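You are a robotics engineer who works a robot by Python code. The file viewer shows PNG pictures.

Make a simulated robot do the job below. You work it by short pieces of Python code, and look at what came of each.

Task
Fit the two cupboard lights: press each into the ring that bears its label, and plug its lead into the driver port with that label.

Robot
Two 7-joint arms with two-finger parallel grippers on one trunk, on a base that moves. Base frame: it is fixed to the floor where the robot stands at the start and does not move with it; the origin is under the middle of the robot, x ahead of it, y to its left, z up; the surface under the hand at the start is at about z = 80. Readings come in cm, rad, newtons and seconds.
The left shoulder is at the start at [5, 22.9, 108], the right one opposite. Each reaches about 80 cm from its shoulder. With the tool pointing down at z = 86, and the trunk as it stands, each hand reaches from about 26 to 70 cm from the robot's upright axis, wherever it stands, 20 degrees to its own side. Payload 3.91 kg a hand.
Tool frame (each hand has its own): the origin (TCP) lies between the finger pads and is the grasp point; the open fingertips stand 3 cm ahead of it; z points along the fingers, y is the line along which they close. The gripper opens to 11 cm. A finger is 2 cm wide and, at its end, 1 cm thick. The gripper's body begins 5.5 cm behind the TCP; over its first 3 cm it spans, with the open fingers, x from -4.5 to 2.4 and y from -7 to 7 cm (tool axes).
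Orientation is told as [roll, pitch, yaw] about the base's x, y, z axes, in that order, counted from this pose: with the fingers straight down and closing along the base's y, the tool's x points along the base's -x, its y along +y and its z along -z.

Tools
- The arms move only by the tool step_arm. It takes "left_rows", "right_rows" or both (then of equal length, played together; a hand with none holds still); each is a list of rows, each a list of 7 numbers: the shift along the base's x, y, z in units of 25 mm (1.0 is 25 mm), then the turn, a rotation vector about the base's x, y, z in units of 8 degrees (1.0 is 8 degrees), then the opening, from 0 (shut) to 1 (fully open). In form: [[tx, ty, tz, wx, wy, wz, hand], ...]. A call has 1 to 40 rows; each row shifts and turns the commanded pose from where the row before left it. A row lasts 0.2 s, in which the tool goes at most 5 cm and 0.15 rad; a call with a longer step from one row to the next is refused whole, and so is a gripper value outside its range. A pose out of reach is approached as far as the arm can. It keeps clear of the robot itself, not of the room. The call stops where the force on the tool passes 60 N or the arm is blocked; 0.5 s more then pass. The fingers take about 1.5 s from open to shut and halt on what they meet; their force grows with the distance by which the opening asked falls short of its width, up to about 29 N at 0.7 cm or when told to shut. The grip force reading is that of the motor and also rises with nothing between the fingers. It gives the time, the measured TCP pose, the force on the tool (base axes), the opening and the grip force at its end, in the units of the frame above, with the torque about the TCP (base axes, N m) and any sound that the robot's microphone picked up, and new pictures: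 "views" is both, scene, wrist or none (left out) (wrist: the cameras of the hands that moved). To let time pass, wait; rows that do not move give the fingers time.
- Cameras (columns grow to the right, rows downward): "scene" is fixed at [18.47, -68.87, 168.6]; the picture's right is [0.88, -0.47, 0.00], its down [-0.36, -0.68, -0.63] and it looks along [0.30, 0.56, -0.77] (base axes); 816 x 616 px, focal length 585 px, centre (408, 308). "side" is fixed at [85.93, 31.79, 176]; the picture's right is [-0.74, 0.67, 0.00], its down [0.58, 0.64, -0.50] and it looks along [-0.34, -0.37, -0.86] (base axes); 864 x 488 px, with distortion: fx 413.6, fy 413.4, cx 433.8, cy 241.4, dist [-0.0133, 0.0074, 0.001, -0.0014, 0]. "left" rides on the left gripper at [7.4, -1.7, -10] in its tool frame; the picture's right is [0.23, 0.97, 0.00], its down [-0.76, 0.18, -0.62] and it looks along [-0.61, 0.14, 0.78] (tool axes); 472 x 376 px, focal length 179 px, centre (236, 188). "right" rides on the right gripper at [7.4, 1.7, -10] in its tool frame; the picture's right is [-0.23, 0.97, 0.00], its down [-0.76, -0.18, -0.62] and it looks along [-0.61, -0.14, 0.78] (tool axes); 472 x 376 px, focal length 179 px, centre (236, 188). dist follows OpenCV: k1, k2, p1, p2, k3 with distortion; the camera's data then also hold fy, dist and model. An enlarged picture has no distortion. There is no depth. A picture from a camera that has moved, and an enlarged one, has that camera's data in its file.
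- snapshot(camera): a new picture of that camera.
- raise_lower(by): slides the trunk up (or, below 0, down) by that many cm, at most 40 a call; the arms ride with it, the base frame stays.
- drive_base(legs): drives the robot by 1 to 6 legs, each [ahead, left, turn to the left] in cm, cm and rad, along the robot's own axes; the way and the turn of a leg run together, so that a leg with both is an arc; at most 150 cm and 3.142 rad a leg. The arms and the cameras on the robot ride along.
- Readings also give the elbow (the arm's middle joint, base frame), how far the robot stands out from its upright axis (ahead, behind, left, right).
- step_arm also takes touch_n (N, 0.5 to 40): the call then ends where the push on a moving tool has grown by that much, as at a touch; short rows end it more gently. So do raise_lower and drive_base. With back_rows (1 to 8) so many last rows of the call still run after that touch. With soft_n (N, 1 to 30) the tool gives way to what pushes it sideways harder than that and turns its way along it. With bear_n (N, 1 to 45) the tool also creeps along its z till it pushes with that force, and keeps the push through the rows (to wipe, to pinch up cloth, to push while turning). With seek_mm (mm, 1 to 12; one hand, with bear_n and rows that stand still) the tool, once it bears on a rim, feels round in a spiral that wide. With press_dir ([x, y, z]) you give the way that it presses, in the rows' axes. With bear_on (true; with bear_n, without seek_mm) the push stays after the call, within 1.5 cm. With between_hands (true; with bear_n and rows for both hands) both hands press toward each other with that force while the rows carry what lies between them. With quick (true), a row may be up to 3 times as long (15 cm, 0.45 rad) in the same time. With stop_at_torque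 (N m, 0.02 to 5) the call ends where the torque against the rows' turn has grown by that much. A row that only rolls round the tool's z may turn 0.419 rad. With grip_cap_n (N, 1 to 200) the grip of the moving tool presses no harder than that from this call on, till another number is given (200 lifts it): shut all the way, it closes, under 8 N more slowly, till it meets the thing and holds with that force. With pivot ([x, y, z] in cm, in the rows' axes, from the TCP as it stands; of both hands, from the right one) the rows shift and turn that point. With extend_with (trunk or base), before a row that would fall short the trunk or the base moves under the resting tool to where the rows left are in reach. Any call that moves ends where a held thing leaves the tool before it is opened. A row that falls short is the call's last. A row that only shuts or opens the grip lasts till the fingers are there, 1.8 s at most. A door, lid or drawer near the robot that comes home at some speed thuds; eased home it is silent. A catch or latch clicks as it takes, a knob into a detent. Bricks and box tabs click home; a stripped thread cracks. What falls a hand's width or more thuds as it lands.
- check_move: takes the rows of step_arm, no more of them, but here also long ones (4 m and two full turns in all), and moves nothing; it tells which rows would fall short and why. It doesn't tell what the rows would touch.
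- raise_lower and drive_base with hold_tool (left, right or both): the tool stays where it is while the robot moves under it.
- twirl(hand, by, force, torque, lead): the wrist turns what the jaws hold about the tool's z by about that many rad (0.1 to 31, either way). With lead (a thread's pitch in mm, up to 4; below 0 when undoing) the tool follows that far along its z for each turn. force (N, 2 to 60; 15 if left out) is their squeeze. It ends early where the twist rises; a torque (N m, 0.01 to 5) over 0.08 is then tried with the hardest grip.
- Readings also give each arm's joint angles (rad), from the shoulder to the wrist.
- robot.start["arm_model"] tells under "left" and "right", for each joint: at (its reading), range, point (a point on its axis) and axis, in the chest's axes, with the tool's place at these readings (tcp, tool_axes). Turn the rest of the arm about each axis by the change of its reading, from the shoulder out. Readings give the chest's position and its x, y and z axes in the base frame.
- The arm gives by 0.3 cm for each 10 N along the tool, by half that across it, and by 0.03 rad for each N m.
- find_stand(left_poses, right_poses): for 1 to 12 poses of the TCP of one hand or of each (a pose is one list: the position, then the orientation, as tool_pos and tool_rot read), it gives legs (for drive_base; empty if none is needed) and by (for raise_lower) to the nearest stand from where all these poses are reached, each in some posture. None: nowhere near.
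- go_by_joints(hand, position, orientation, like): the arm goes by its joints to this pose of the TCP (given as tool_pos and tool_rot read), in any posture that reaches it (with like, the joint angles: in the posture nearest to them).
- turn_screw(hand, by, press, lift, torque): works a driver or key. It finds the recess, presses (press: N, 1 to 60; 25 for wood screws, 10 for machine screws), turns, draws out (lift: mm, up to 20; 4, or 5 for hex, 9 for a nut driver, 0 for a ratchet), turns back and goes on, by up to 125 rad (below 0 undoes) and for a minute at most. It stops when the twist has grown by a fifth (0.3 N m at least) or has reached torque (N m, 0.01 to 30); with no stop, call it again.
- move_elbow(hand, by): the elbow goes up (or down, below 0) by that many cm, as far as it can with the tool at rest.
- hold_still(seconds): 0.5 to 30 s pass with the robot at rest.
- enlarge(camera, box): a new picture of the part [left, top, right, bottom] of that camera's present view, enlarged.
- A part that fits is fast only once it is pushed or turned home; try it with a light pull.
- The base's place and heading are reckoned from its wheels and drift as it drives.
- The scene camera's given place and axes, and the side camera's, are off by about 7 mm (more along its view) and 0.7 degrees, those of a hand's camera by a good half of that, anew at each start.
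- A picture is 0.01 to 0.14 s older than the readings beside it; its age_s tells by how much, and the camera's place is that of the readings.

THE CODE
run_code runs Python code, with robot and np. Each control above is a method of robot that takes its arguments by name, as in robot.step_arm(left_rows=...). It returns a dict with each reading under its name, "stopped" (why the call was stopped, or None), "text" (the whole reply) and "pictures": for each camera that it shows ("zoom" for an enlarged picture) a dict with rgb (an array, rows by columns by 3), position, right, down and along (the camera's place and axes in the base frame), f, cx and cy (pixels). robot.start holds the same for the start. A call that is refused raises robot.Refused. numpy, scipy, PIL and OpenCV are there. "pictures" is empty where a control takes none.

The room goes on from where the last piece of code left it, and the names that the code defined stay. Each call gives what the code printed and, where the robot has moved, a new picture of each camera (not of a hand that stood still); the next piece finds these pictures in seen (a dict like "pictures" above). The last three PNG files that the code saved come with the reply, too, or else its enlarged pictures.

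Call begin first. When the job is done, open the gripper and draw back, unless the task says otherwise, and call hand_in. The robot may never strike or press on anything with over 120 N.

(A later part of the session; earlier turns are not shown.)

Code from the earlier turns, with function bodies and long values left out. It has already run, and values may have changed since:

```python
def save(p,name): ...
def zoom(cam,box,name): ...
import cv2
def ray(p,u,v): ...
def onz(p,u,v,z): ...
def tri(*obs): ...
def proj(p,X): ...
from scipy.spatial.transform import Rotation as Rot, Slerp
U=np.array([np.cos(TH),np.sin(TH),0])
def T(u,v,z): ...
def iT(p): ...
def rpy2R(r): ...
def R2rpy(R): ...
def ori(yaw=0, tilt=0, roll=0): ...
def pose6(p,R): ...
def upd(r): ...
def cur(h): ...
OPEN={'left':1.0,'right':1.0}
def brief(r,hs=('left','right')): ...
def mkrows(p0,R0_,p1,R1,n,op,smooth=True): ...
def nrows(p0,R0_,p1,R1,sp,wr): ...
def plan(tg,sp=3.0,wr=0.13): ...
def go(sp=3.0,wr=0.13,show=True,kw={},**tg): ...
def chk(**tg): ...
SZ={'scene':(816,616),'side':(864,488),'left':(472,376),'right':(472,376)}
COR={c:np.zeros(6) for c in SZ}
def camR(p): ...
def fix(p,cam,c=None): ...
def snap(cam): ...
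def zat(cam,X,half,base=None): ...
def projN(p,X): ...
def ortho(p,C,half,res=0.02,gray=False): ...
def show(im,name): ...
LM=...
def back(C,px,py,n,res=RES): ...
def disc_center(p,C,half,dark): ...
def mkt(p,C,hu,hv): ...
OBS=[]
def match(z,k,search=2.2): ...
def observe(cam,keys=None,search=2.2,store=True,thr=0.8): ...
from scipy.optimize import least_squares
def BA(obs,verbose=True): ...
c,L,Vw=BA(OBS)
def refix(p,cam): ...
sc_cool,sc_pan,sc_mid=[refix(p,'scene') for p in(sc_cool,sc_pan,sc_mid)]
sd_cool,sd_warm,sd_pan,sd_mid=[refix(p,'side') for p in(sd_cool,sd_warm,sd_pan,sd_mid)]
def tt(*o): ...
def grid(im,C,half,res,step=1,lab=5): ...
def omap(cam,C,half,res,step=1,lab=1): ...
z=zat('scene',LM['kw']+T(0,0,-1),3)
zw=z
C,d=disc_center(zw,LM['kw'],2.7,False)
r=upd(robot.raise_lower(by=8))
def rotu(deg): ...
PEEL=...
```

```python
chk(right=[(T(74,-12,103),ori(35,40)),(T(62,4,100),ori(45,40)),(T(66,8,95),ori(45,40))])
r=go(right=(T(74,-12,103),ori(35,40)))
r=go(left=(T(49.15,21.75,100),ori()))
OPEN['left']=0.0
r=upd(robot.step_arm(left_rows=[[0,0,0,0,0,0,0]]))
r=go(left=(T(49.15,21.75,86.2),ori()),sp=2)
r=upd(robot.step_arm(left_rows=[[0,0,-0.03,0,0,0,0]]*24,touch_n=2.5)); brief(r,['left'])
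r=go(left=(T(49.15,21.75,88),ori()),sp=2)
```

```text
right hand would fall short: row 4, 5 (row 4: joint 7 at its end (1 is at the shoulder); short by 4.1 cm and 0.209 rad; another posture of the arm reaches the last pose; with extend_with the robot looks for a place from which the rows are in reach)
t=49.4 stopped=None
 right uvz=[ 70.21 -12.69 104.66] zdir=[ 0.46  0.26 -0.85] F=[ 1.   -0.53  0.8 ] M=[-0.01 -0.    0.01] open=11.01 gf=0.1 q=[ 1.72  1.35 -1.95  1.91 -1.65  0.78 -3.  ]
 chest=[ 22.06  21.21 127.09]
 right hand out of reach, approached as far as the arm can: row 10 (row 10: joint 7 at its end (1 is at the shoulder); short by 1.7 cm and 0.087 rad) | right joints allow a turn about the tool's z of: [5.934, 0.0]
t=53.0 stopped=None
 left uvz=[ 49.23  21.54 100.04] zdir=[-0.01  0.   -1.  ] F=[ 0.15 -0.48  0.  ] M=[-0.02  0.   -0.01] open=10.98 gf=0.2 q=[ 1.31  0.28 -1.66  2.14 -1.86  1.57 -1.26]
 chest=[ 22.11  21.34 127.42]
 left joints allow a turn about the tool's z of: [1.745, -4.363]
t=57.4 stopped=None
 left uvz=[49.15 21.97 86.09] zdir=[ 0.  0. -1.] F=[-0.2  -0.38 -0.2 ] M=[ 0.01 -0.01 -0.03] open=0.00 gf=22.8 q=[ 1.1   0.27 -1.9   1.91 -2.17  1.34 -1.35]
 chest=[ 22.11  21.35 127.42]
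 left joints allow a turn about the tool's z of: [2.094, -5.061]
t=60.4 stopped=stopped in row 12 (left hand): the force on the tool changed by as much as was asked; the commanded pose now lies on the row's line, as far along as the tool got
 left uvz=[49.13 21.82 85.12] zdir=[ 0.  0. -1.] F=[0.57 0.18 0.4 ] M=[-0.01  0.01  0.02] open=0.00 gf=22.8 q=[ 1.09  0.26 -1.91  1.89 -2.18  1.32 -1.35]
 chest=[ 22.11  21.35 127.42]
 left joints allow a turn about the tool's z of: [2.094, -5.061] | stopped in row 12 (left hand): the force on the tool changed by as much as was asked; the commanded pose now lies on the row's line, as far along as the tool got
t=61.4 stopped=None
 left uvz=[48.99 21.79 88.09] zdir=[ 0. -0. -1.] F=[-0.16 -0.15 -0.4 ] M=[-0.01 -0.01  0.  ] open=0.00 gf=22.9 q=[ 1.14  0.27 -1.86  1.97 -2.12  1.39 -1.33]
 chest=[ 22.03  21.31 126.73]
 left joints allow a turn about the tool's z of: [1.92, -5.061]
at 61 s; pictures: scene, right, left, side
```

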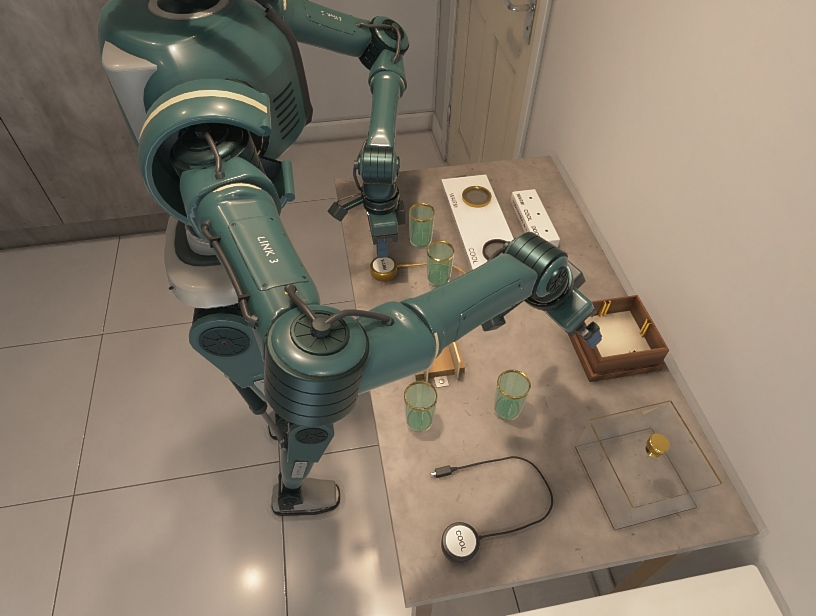

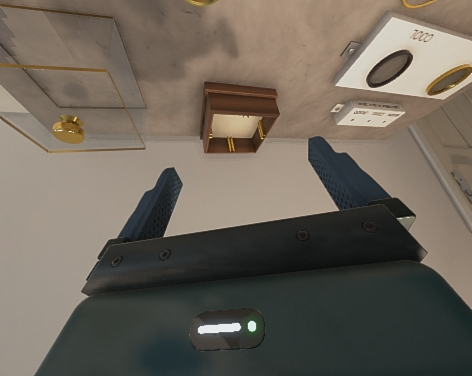

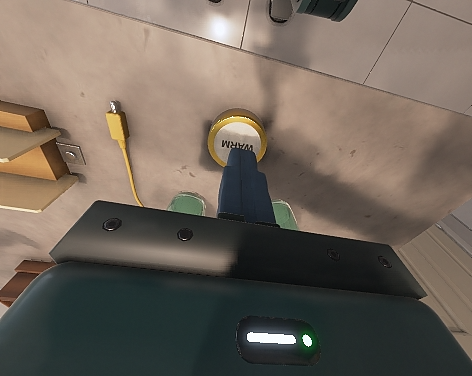

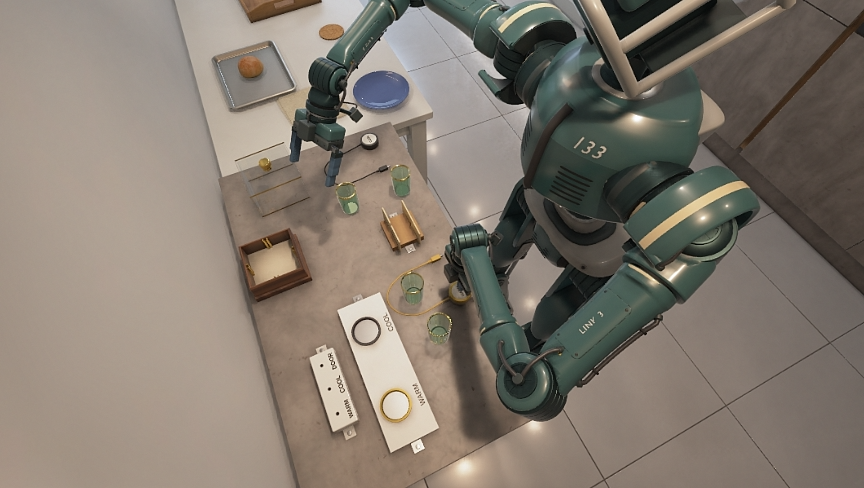

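```python
CMD={}
def base(h):
    p,R=cur(h)
    if h in CMD and np.linalg.norm(CMD[h][0]-p)<0.45 and Rot.from_matrix(CMD[h][1]@R.T).magnitude()<0.025: return CMD[h]
    return p,R
def plan(tg,sp=3.0,wr=0.13):
    full={}
    for h,(p,R) in tg.items():
        p0,Rc=base(h); full[h]=(p0,Rc,p0 if p is None else np.array(p,float),Rc if R is None else R)
    n=max(nrows(*f,sp,wr) for f in full.values())
    return {h+'_rows':mkrows(*f,n,OPEN[h]) for h,f in full.items()},n,full
def go(sp=3.0,wr=0.13,show=True,kw={},**tg):
    rows,n,full=plan(tg,sp,wr)
    for i in range(0,n,40):
        r=upd(robot.step_arm(**{k:v[i:i+40] for k,v in rows.items()},**kw))
        if r['stopped']: break
    for h,f in full.items():
        if r['stopped'] or 'out of reach' in r['text']: CMD.pop(h,None)
        else: CMD[h]=(f[2],f[3])
    if show or r['stopped']: brief(r,tuple(tg))
    return r
def settle(h,p,R,n=2,tol=0.06):
    # trim the measured pose onto (p,R)
    for i in range(n):
        pm,Rm=cur(h)
        if np.linalg.norm(pm-p)<tol and Rot.from_matrix(R@Rm.T).magnitude()<0.004: break
        row=mkrows(pm,Rm,p,R,1,OPEN[h])
        r=upd(robot.step_arm(**{h+'_rows':row+[[0]*6+[OPEN[h]]]}))
    CMD[h]=(np.array(p),R); pm,Rm=cur(h)
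    print(h,'at',iT(pm),'err deg',np.degrees(iT(Rot.from_matrix(Rm@R.T).as_rotvec())))
def grip(h,o,**kw):
    OPEN[h]=o; r=upd(robot.step_arm(**{h+'_rows':[[0]*6+[o]]*3},**kw)); brief(r,[h]); return r
grip('left',0.72)
settle('left',T(49.15,21.75,88),ori())
r=go(left=(T(49.15,21.75,83.95),ori()),sp=1,kw=dict(touch_n=5))
settle('left',T(49.15,21.75,83.95),ori())
show(zat('left',LM['kw'],5)['rgb'],'a'); show(zat('scene',LM['kw'],5)['rgb'],'b')
```

```text
t=63.2 stopped=None
 left uvz=[49.01 21.79 88.09] zdir=[ 0. -0. -1.] F=[-0.29 -0.09  0.5 ] M=[-0.02  0.02  0.01] open=7.90 gf=0.1 q=[ 1.14  0.27 -1.86  1.97 -2.12  1.39 -1.33]
 chest=[ 22.03  21.31 126.73]
 left joints allow a turn about the tool's z of: [1.92, -5.061]
left at [49.05 21.79 88.13] err deg [ 0.   -0.11  0.06]
t=66.4 stopped=None
 left uvz=[49.06 21.84 84.09] zdir=[ 0.  0. -1.] F=[ 0.27 -0.54  0.  ] M=[-0.02  0.   -0.02] open=7.90 gf=0.1 q=[ 1.08  0.26 -1.91  1.88 -2.19  1.32 -1.35]
 chest=[ 22.03  21.31 126.73]
 left joints allow a turn about the tool's z of: [2.094, -5.061]
left at [49.05 22.08 83.97] err deg [-0.52 -0.11 -0.4 ]
at 68 s; pictures: scene, left, side, a.png, b.png
```

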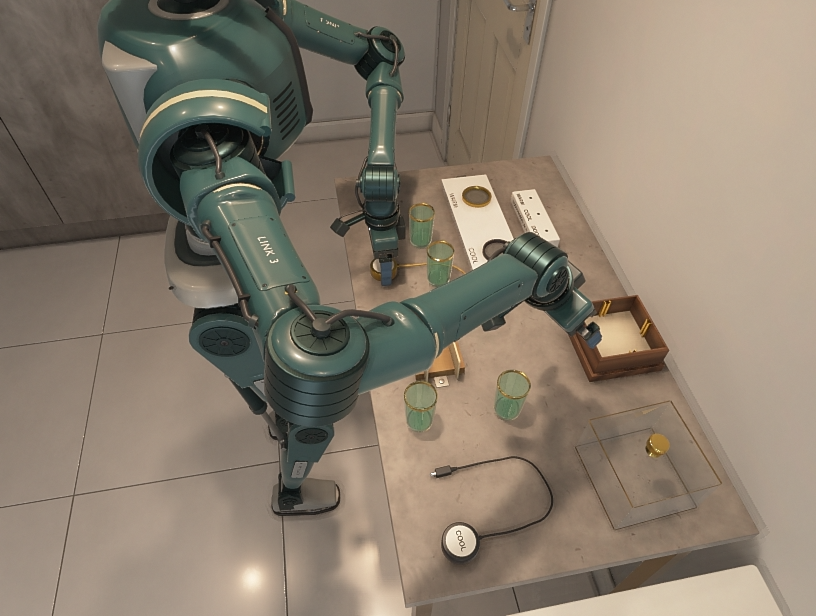

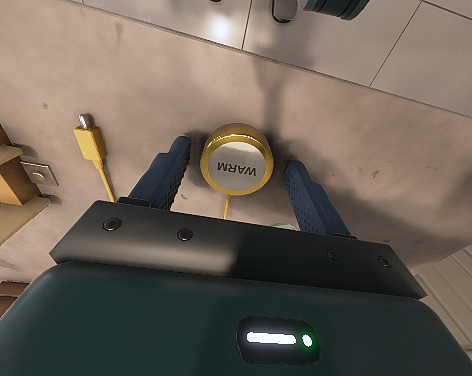

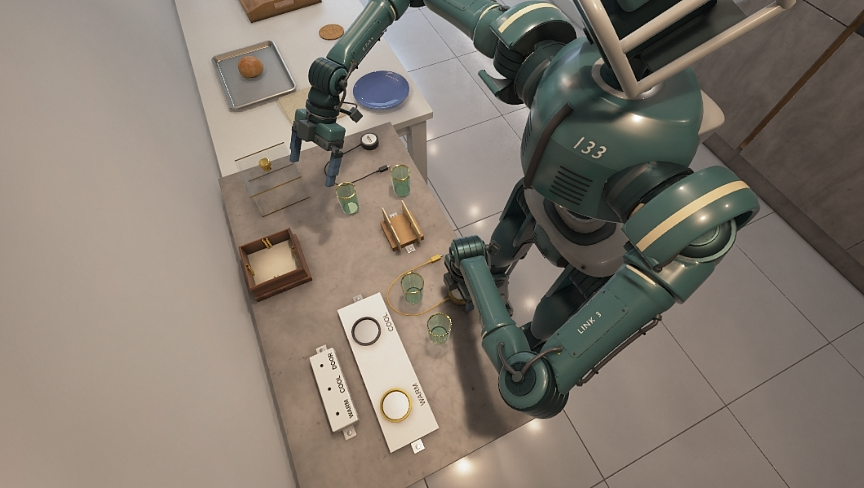

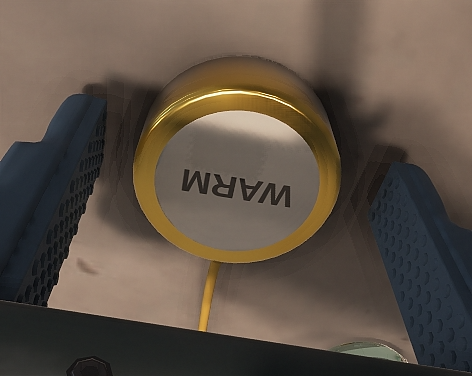

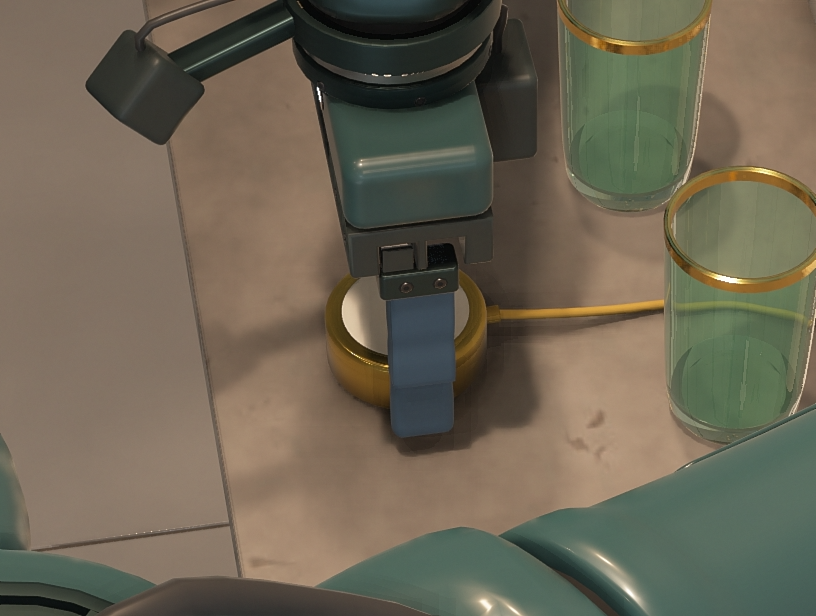

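```python
def nudge(h,du=0,dv=0,dz=0,rot=(0,0,0),n=2,**kw):
    d=T(du,dv,dz); w=T(*rot)
    rows=[[float(x) for x in list(d/n/2.5)+list(w/n/8)+[OPEN[h]]]]*n
    r=upd(robot.step_arm(**{h+'_rows':rows},**kw))
    if h in CMD:
        if r['stopped']: CMD.pop(h)
        else: CMD[h]=(CMD[h][0]+d,Rot.from_rotvec(np.radians(w)).as_matrix()@CMD[h][1])
    brief(r,[h]); return r
r=upd(robot.hold_still(seconds=0.5)); brief(r,['left'])
nudge('left',0.08,-0.2,0,(0.3,0,0))
grip('left',0.0)
print(np.degrees(iT(Rot.from_matrix(cur('left')[1]@ori().T).as_rotvec())))
show(zat('left',LM['kw'],5)['rgb'],'a'); show(zat('scene',LM['kw'],5)['rgb'],'b')
```

```text
t=68.1 stopped=None
 left uvz=[49.06 22.1  83.95] zdir=[ 0.   -0.01 -1.  ] F=[-0.85  0.05 -0.4 ] M=[0.01 0.01 0.01] open=7.90 gf=0.1 q=[ 1.08  0.27 -1.92  1.88 -2.19  1.3  -1.36]
 chest=[ 22.03  21.31 126.73]
t=68.6 stopped=None
 left uvz=[49.12 21.9  83.89] zdir=[-0. -0. -1.] F=[-0.38  0.2  -0.4 ] M=[ 0.01  0.01 -0.02] open=7.90 gf=0.0 q=[ 1.08  0.26 -1.92  1.87 -2.19  1.31 -1.36]
 chest=[ 22.03  21.3  126.73]
 left joints allow a turn about the tool's z of: [2.094, -5.061]
t=70.0 stopped=None
 left uvz=[49.12 21.9  83.89] zdir=[-0. -0. -1.] F=[-0.05 -0.85 -1.  ] M=[ 0.02 -0.   -0.01] open=5.38 gf=28.7 q=[ 1.08  0.26 -1.92  1.87 -2.19  1.31 -1.36]
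 chest=[ 22.03  21.31 126.73]
 left joints allow a turn about the tool's z of: [2.094, -5.061]
[-0.06  0.   -0.46]
at 70 s; pictures: scene, left, side, a.png, b.png
```

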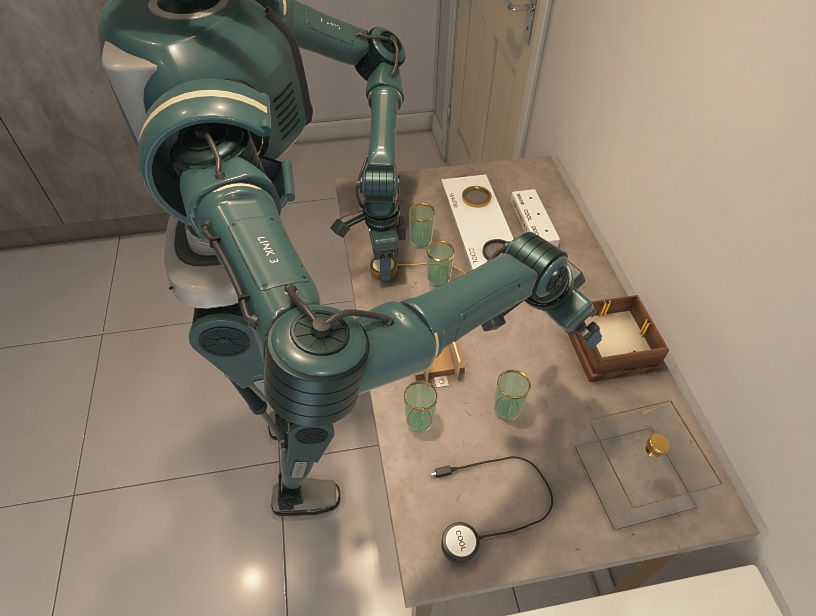

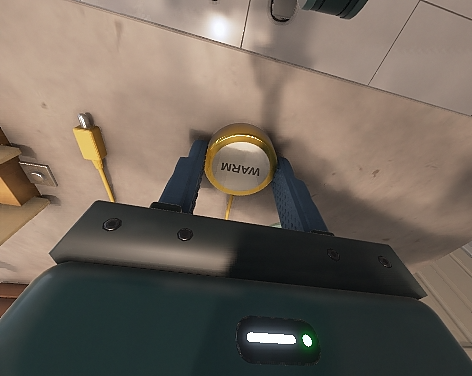

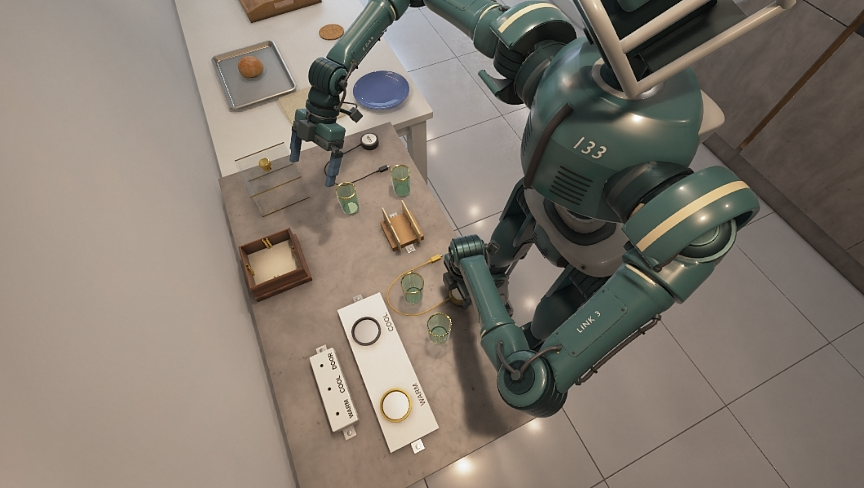

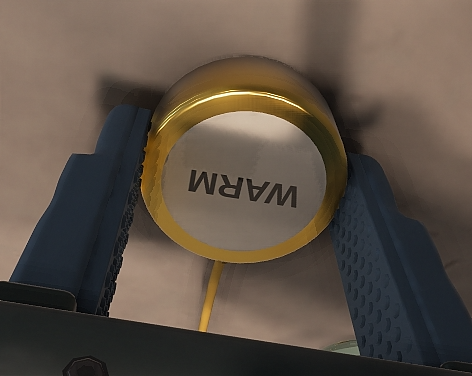

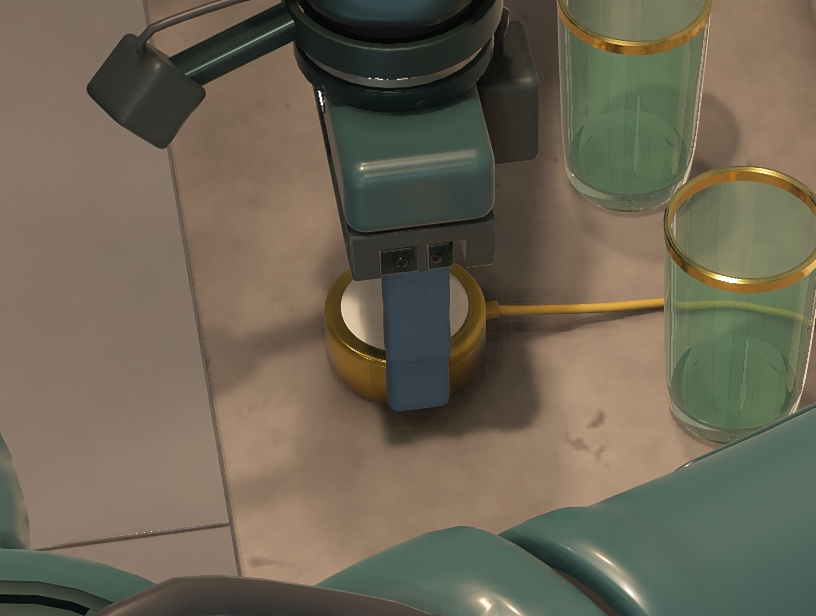

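```python
def ortho_tool(p,h,zt,half,res=0.02):
    P,R=cur(h); n=int(round(half/res)); a=np.arange(-n,n+1)*res
    X=(P+zt*R[:,2])[None,None]-a[None,:,None]*R[:,1]+a[:,None,None]*R[:,0]
    m=(projN(p,X)-0.5).astype('float32')
    return cv2.remap(np.asarray(p['rgb']).astype('uint8'),m[...,0],m[...,1],cv2.INTER_LINEAR)
def inhand(h,zt):
    P,R=cur(h); z=zat(h,P+zt*R[:,2],5); return ortho_tool(z,h,zt,3.5)
ZT=83.89-82.1
ref_in=inhand('left',ZT); show(ref_in,'a')
r=go(left=(T(49.6,21.9,87),ori()),sp=0.8)
r=go(left=(T(52,22,93.5),ori()),sp=1.0)
r=go(left=(T(57,21.8,97.5),ori()),sp=1.0)
show(zat('scene',T(60,18,85),16)['rgb'],'b'); show(zat('side',T(60,18,85),16)['rgb'],'c')
```

```text
t=71.8 stopped=None
 left uvz=[49.59 22.12 87.02] zdir=[ 0. -0. -1.] F=[ 0.69 -0.2   0.1 ] M=[-0.01  0.02  0.01] open=5.38 gf=28.9 q=[ 1.13  0.28 -1.88  1.94 -2.13  1.36 -1.35]
 chest=[ 22.03  21.31 126.73]
 left joints allow a turn about the tool's z of: [2.094, -5.061]
t=74.4 stopped=None
 left uvz=[51.89 22.11 93.65] zdir=[ 0. -0. -1.] F=[ 0.53 -0.36 -0.5 ] M=[ 0.01  0.03 -0.01] open=5.38 gf=28.8 q=[ 1.26  0.31 -1.76  2.01 -1.97  1.45 -1.39]
 chest=[ 22.03  21.31 126.73]
 left joints allow a turn about the tool's z of: [1.745, -4.712]
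t=76.9 stopped=None
 left uvz=[56.96 21.82 97.51] zdir=[ 0. -0. -1.] F=[ 0.28 -0.23 -1.1 ] M=[-0.03  0.02  0.01] open=5.38 gf=29.1 q=[ 1.34  0.31 -1.67  1.9  -1.83  1.48 -1.53]
 chest=[ 22.03  21.31 126.73]
 left joints allow a turn about the tool's z of: [1.396, -4.712]
at 77 s; pictures: scene, left, side, a.png, b.png, c.png
```

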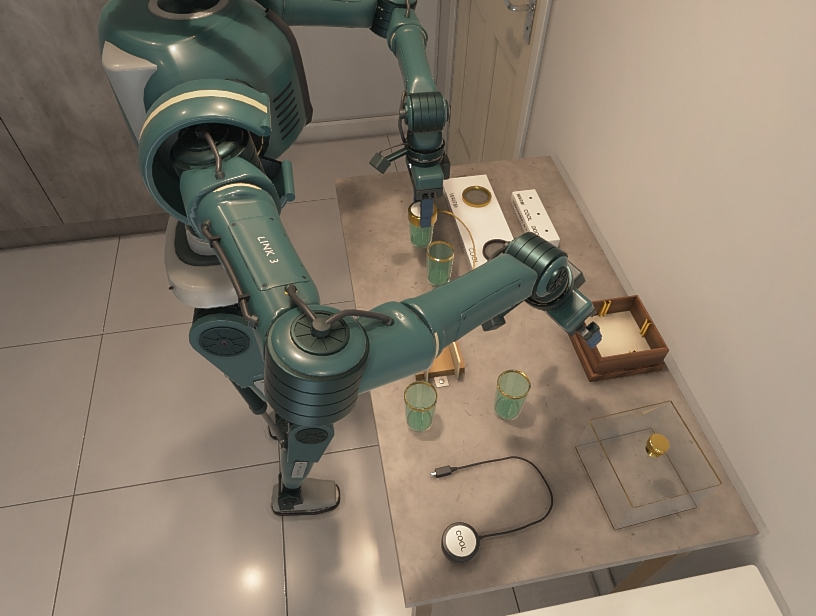

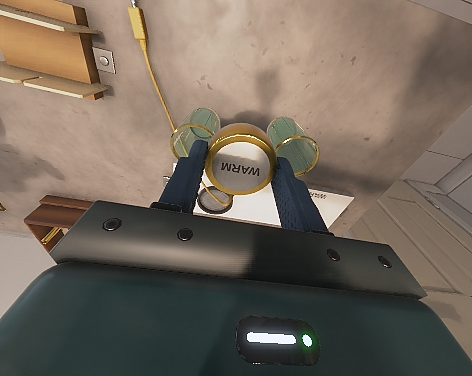

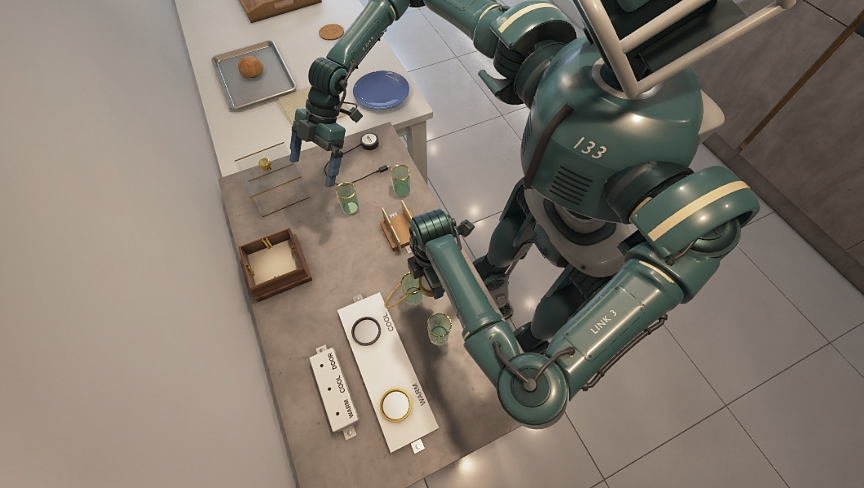

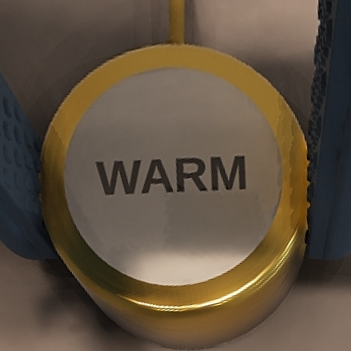

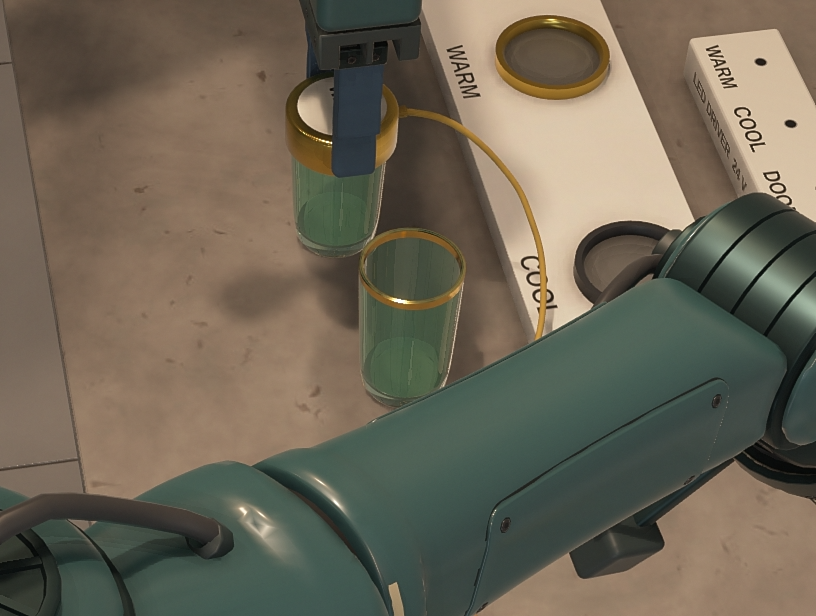

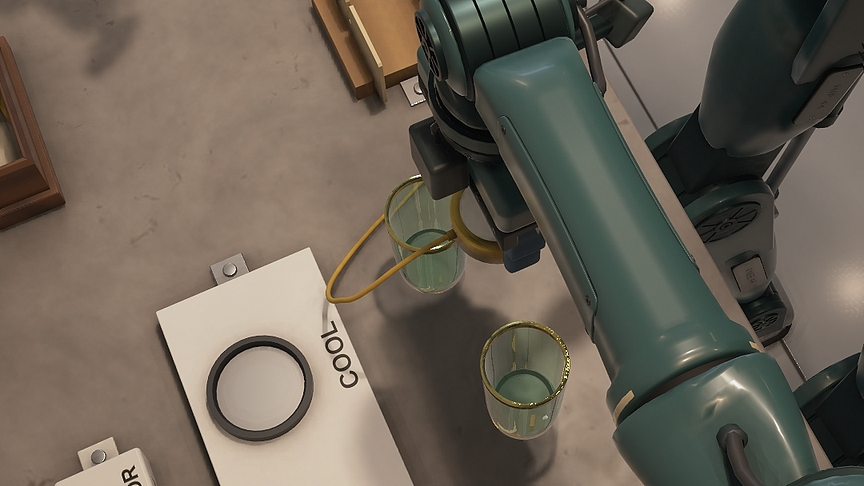

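```python
r=go(right=(T(44,-28,102),ori(-15,0)))
r=go(left=(T(58,14,103),ori()),sp=1.0)
show(zat('scene',T(60,12,90),18)['rgb'],'a')
r=go(left=(T(57,9.5,111),ori()),sp=1.0)
show(zat('scene',T(60,12,92),20)['rgb'],'b'); show(zat('side',T(60,12,88),18)['rgb'],'c')
```

```text
t=80.8 stopped=None
 right uvz=[ 44.04 -27.85 102.04] zdir=[ 0.  0. -1.] F=[-0.01 -0.32 -0.4 ] M=[-0.01  0.01 -0.03] open=11.01 gf=0.1 q=[ 1.72  2.06 -1.89  2.17 -1.74  1.45 -2.75]
 chest=[ 22.02  21.46 127.32]
 right joints allow a turn about the tool's z of: [5.76, -0.175]
t=84.3 stopped=None
 left uvz=[ 57.91  14.02 103.15] zdir=[ 0. -0. -1.] F=[ 0.4  -0.29 -0.8 ] M=[-0.04  0.01  0.02] open=5.38 gf=28.3 q=[ 1.42  0.07 -1.59  1.69 -1.73  1.56 -1.52]
 chest=[ 22.03  21.45 127.32]
 left joints allow a turn about the tool's z of: [1.396, -4.712]
t=87.6 stopped=None
 left uvz=[ 56.94   9.5  111.03] zdir=[ 0.  0. -1.] F=[0.41 0.02 0.3 ] M=[0. 0. 0.] open=5.38 gf=28.6 q=[ 1.55 -0.09 -1.46  1.58 -1.59  1.68 -1.48]
 chest=[ 22.02  21.46 127.32]
 left joints allow a turn about the tool's z of: [1.396, -4.538]
at 88 s; pictures: scene, right, left, side, a.png, b.png, c.png
```

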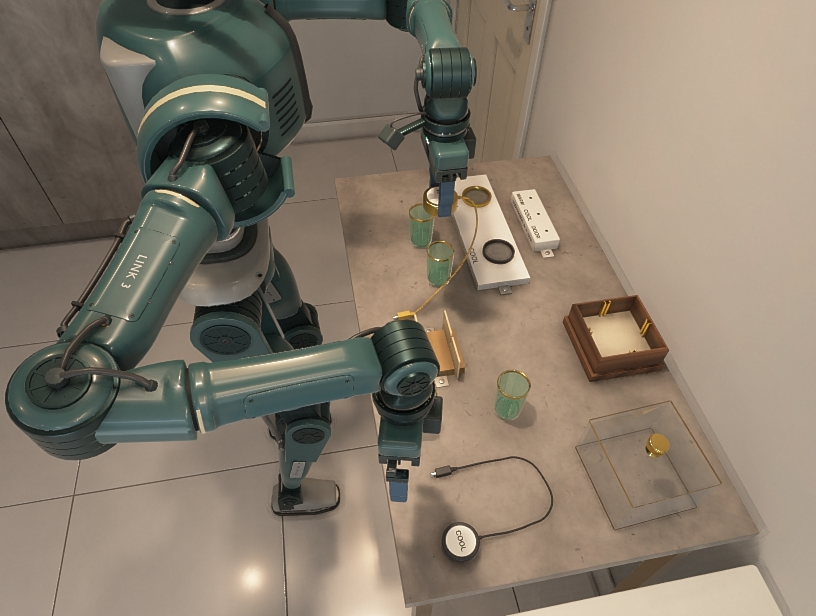

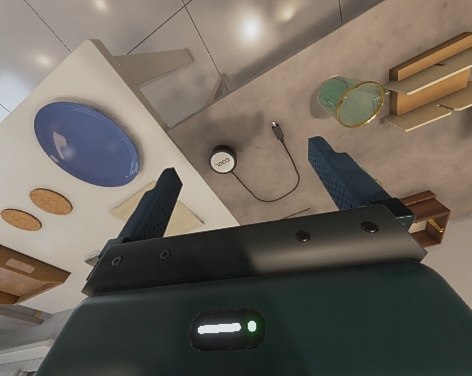

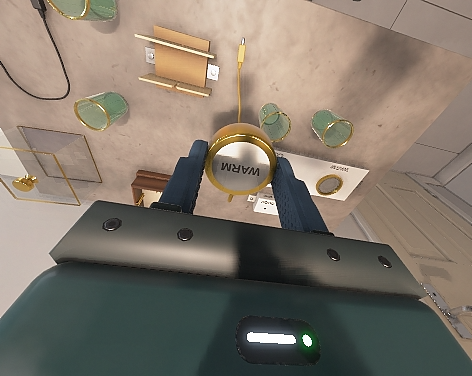

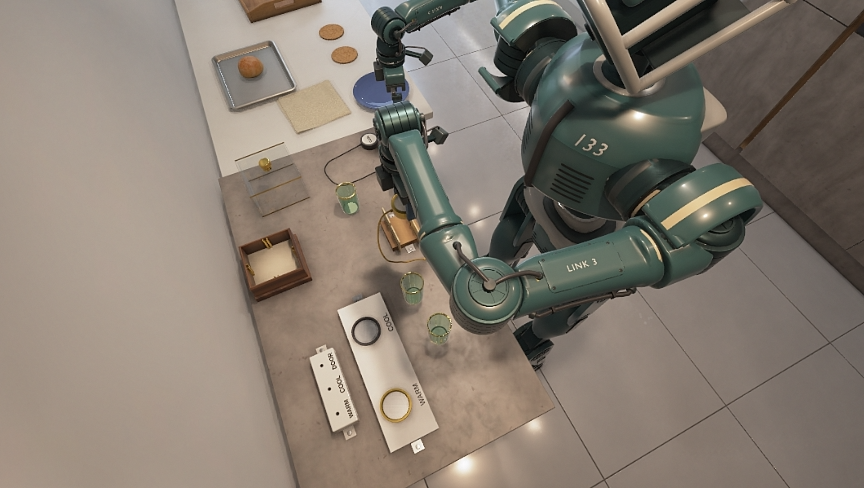

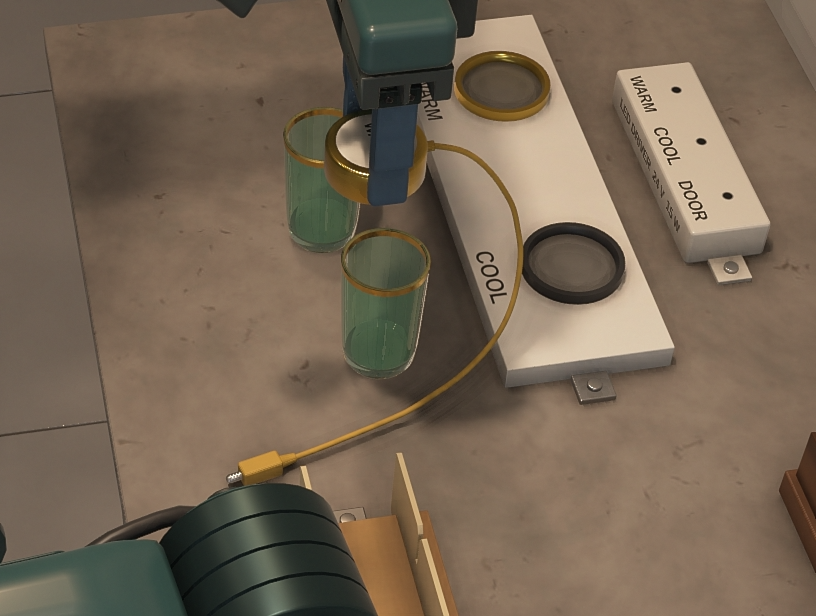

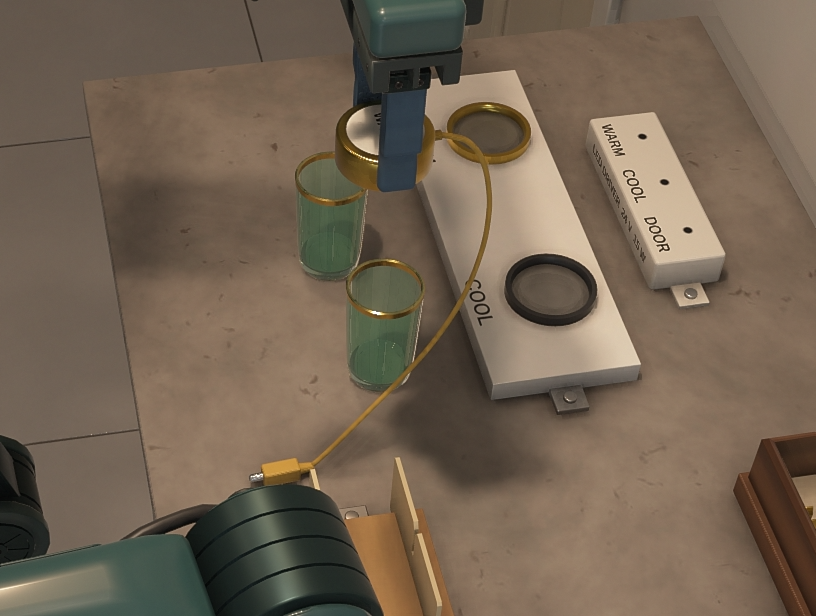

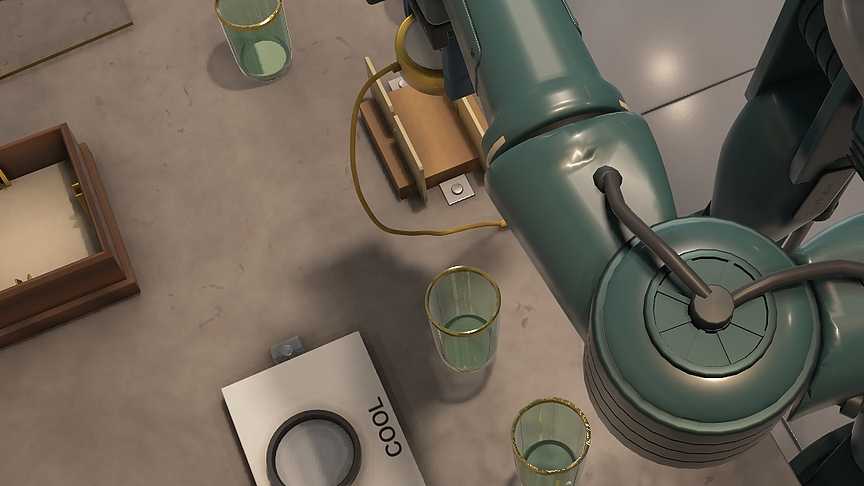

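```python
r=go(left=(T(55,9.5,119),ori()),sp=0.8)
show(zat('scene',T(58,10,92),20)['rgb'],'a')
r=go(left=(T(56,9,125),rotu(-8)@ori()),sp=0.6)
r=go(left=(T(60,8.5,134),rotu(-20)@ori()),sp=0.6)
r=upd(robot.hold_still(seconds=3))
show(zat('scene',T(64,8,100),22)['rgb'],'b'); show(zat('side',T(64,8,92),18)['rgb'],'c')
```

```text
t=91.2 stopped=None
 left uvz=[ 55.02   9.61 119.05] zdir=[ 0.  0. -1.] F=[-0.43 -0.97 -0.5 ] M=[-0.01  0.04  0.02] open=5.38 gf=29.1 q=[ 1.77 -0.09 -1.41  1.58 -1.37  1.71 -1.44]
 chest=[ 22.13  21.33 127.17]
 left joints allow a turn about the tool's z of: [1.571, -5.061]
t=95.1 stopped=None
 left uvz=[ 56.08   9.1  125.1 ] zdir=[ 0.   -0.15 -0.99] F=[ 0.21 -0.67  0.3 ] M=[-0.01  0.02 -0.03] open=5.38 gf=28.7 q=[ 1.82 -0.05 -1.29  1.54 -1.33  1.7  -1.49]
 chest=[ 22.15  21.34 127.17]
 left joints allow a turn about the tool's z of: [1.396, -5.236]
t=100.5 stopped=None
 left uvz=[ 59.96   8.63 134.15] zdir=[ 0.   -0.35 -0.94] F=[-0.35 -0.21 -1.4 ] M=[ 0.02 -0.   -0.02] open=5.38 gf=28.6 q=[ 1.9  -0.02 -1.14  1.34 -1.3   1.68 -1.64]
 chest=[ 22.15  21.35 127.17]
 left joints allow a turn about the tool's z of: [1.396, -5.411]
at 104 s; pictures: scene, left, side, a.png, b.png, c.png
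```

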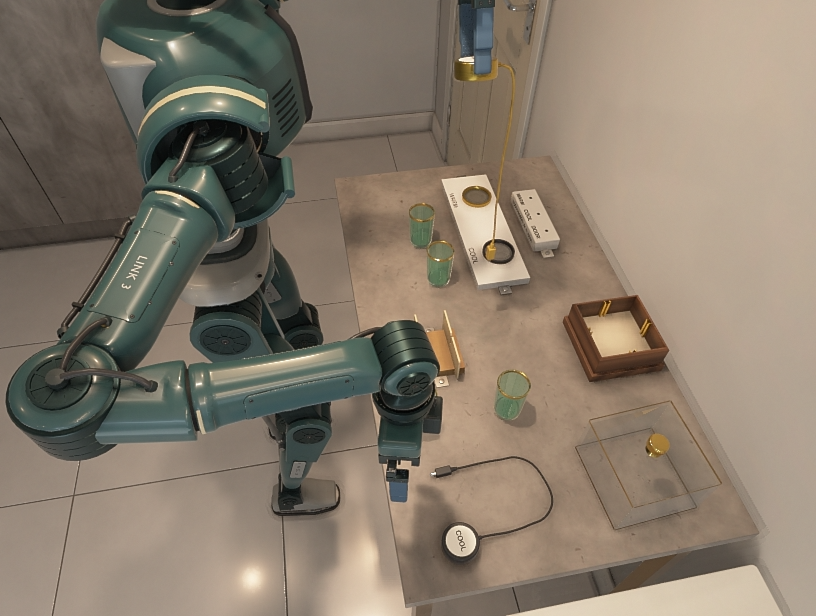

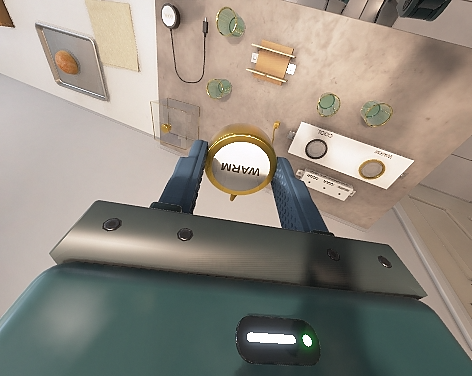

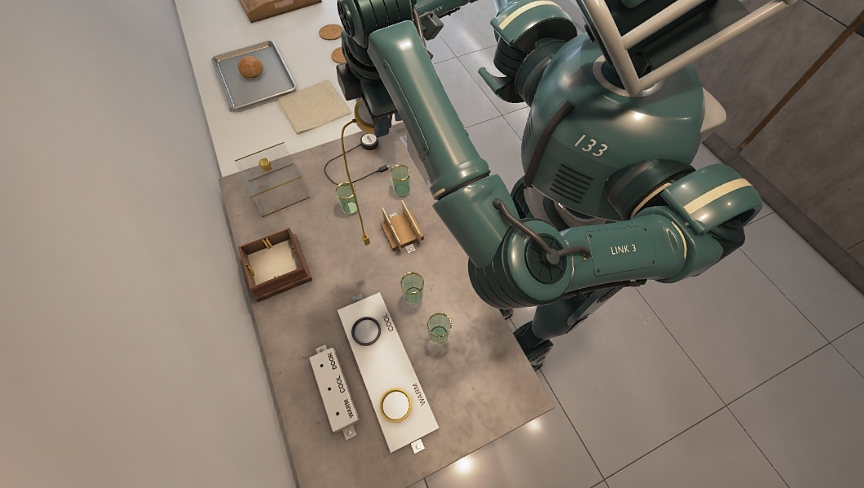

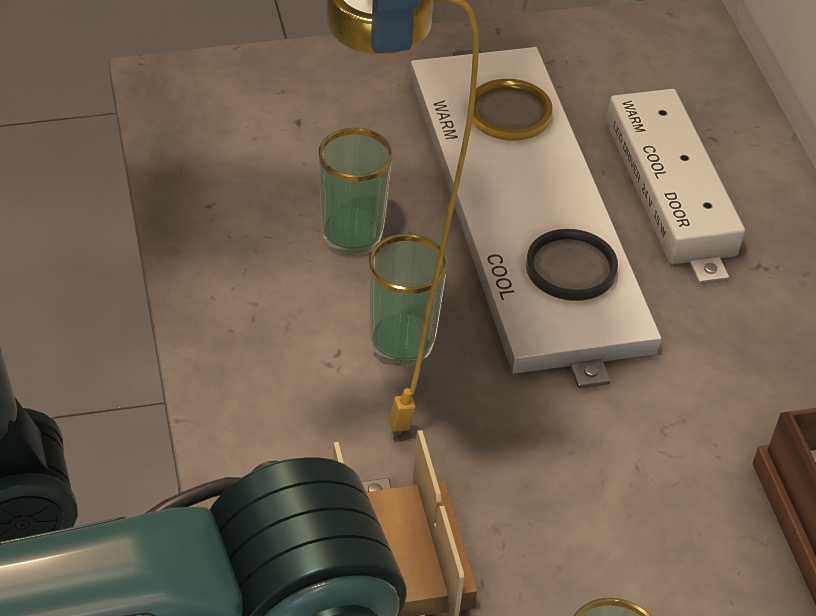

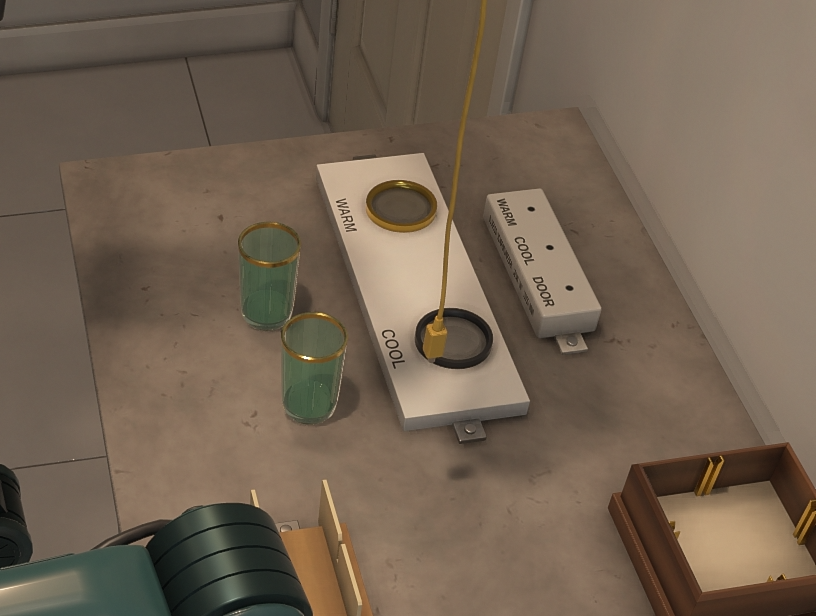

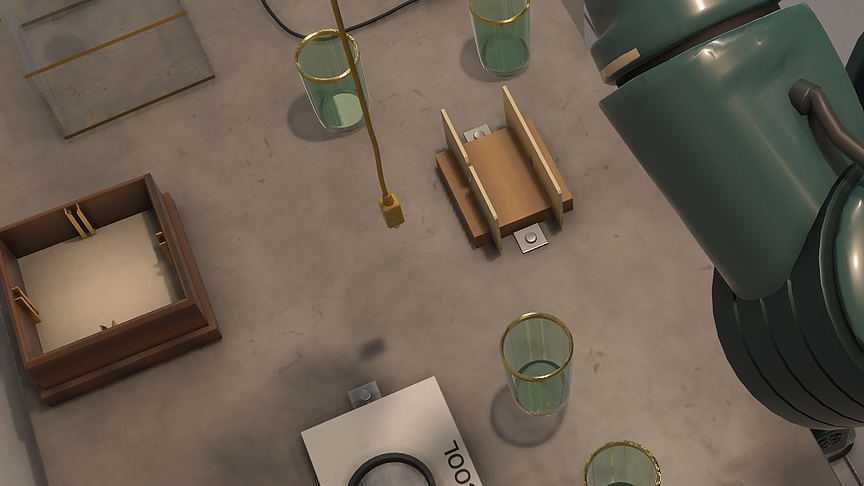

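```python
PLG,e=tri((snap('scene'),492,251),(snap('side'),366,240)); print(iT(PLG),e)
def gridpx(p,step=50):
    im=np.array(p['rgb']).astype('uint8').copy()
    for x in range(0,im.shape[1],step): cv2.line(im,(x,0),(x,8),(0,255,255),1); cv2.putText(im,str(x),(x+2,20),0,0.35,(0,255,255),1)
    for y in range(0,im.shape[0],step): cv2.line(im,(0,y),(8,y),(0,255,255),1); cv2.putText(im,str(y),(10,y+4),0,0.35,(0,255,255),1)
    return im
def yellow_c(p,X,rad=2):
    im=np.asarray(p['rgb']).astype('uint8'); hsv=cv2.cvtColor(im,cv2.COLOR_RGB2HSV)
    m=((hsv[...,0]>14)&(hsv[...,0]<28)&(hsv[...,1]>150)).astype('uint8')
    m=cv2.morphologyEx(m,cv2.MORPH_OPEN,np.ones((15,15),'uint8'))
    ys,xs=np.nonzero(m); return xs.mean(),ys.mean()
for i in range(6):
    robot.hold_still(seconds=0.5)
    a=zat('scene',PLG,3); b=zat('side',PLG,3)
    print(tt((a,*yellow_c(a,PLG)),(b,*yellow_c(b,PLG))))
show(gridpx(a),'a'); show(gridpx(b),'b')
chk(right=[(T(52,-20,104),ori(0,15)),(T(60,2,101),ori(35,40)),(T(64,6,97),ori(35,40))])
```

```text
[66.26  7.34 97.32] [0.09, 0.09]
(array([ 65.78,   9.29, 100.22]), [0.6, 0.6])
(array([ 65.78,   9.29, 100.21]), [0.6, 0.6])
(array([ 65.78,   9.3 , 100.23]), [0.61, 0.61])
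(array([ 65.8 ,   9.25, 100.15]), [0.57, 0.57])
(array([ 65.77,   9.29, 100.24]), [0.6, 0.6])
(array([ 65.78,   9.29, 100.22]), [0.6, 0.6])
every row is in reach
at 107 s; pictures: scene, side, a.png, b.png
```

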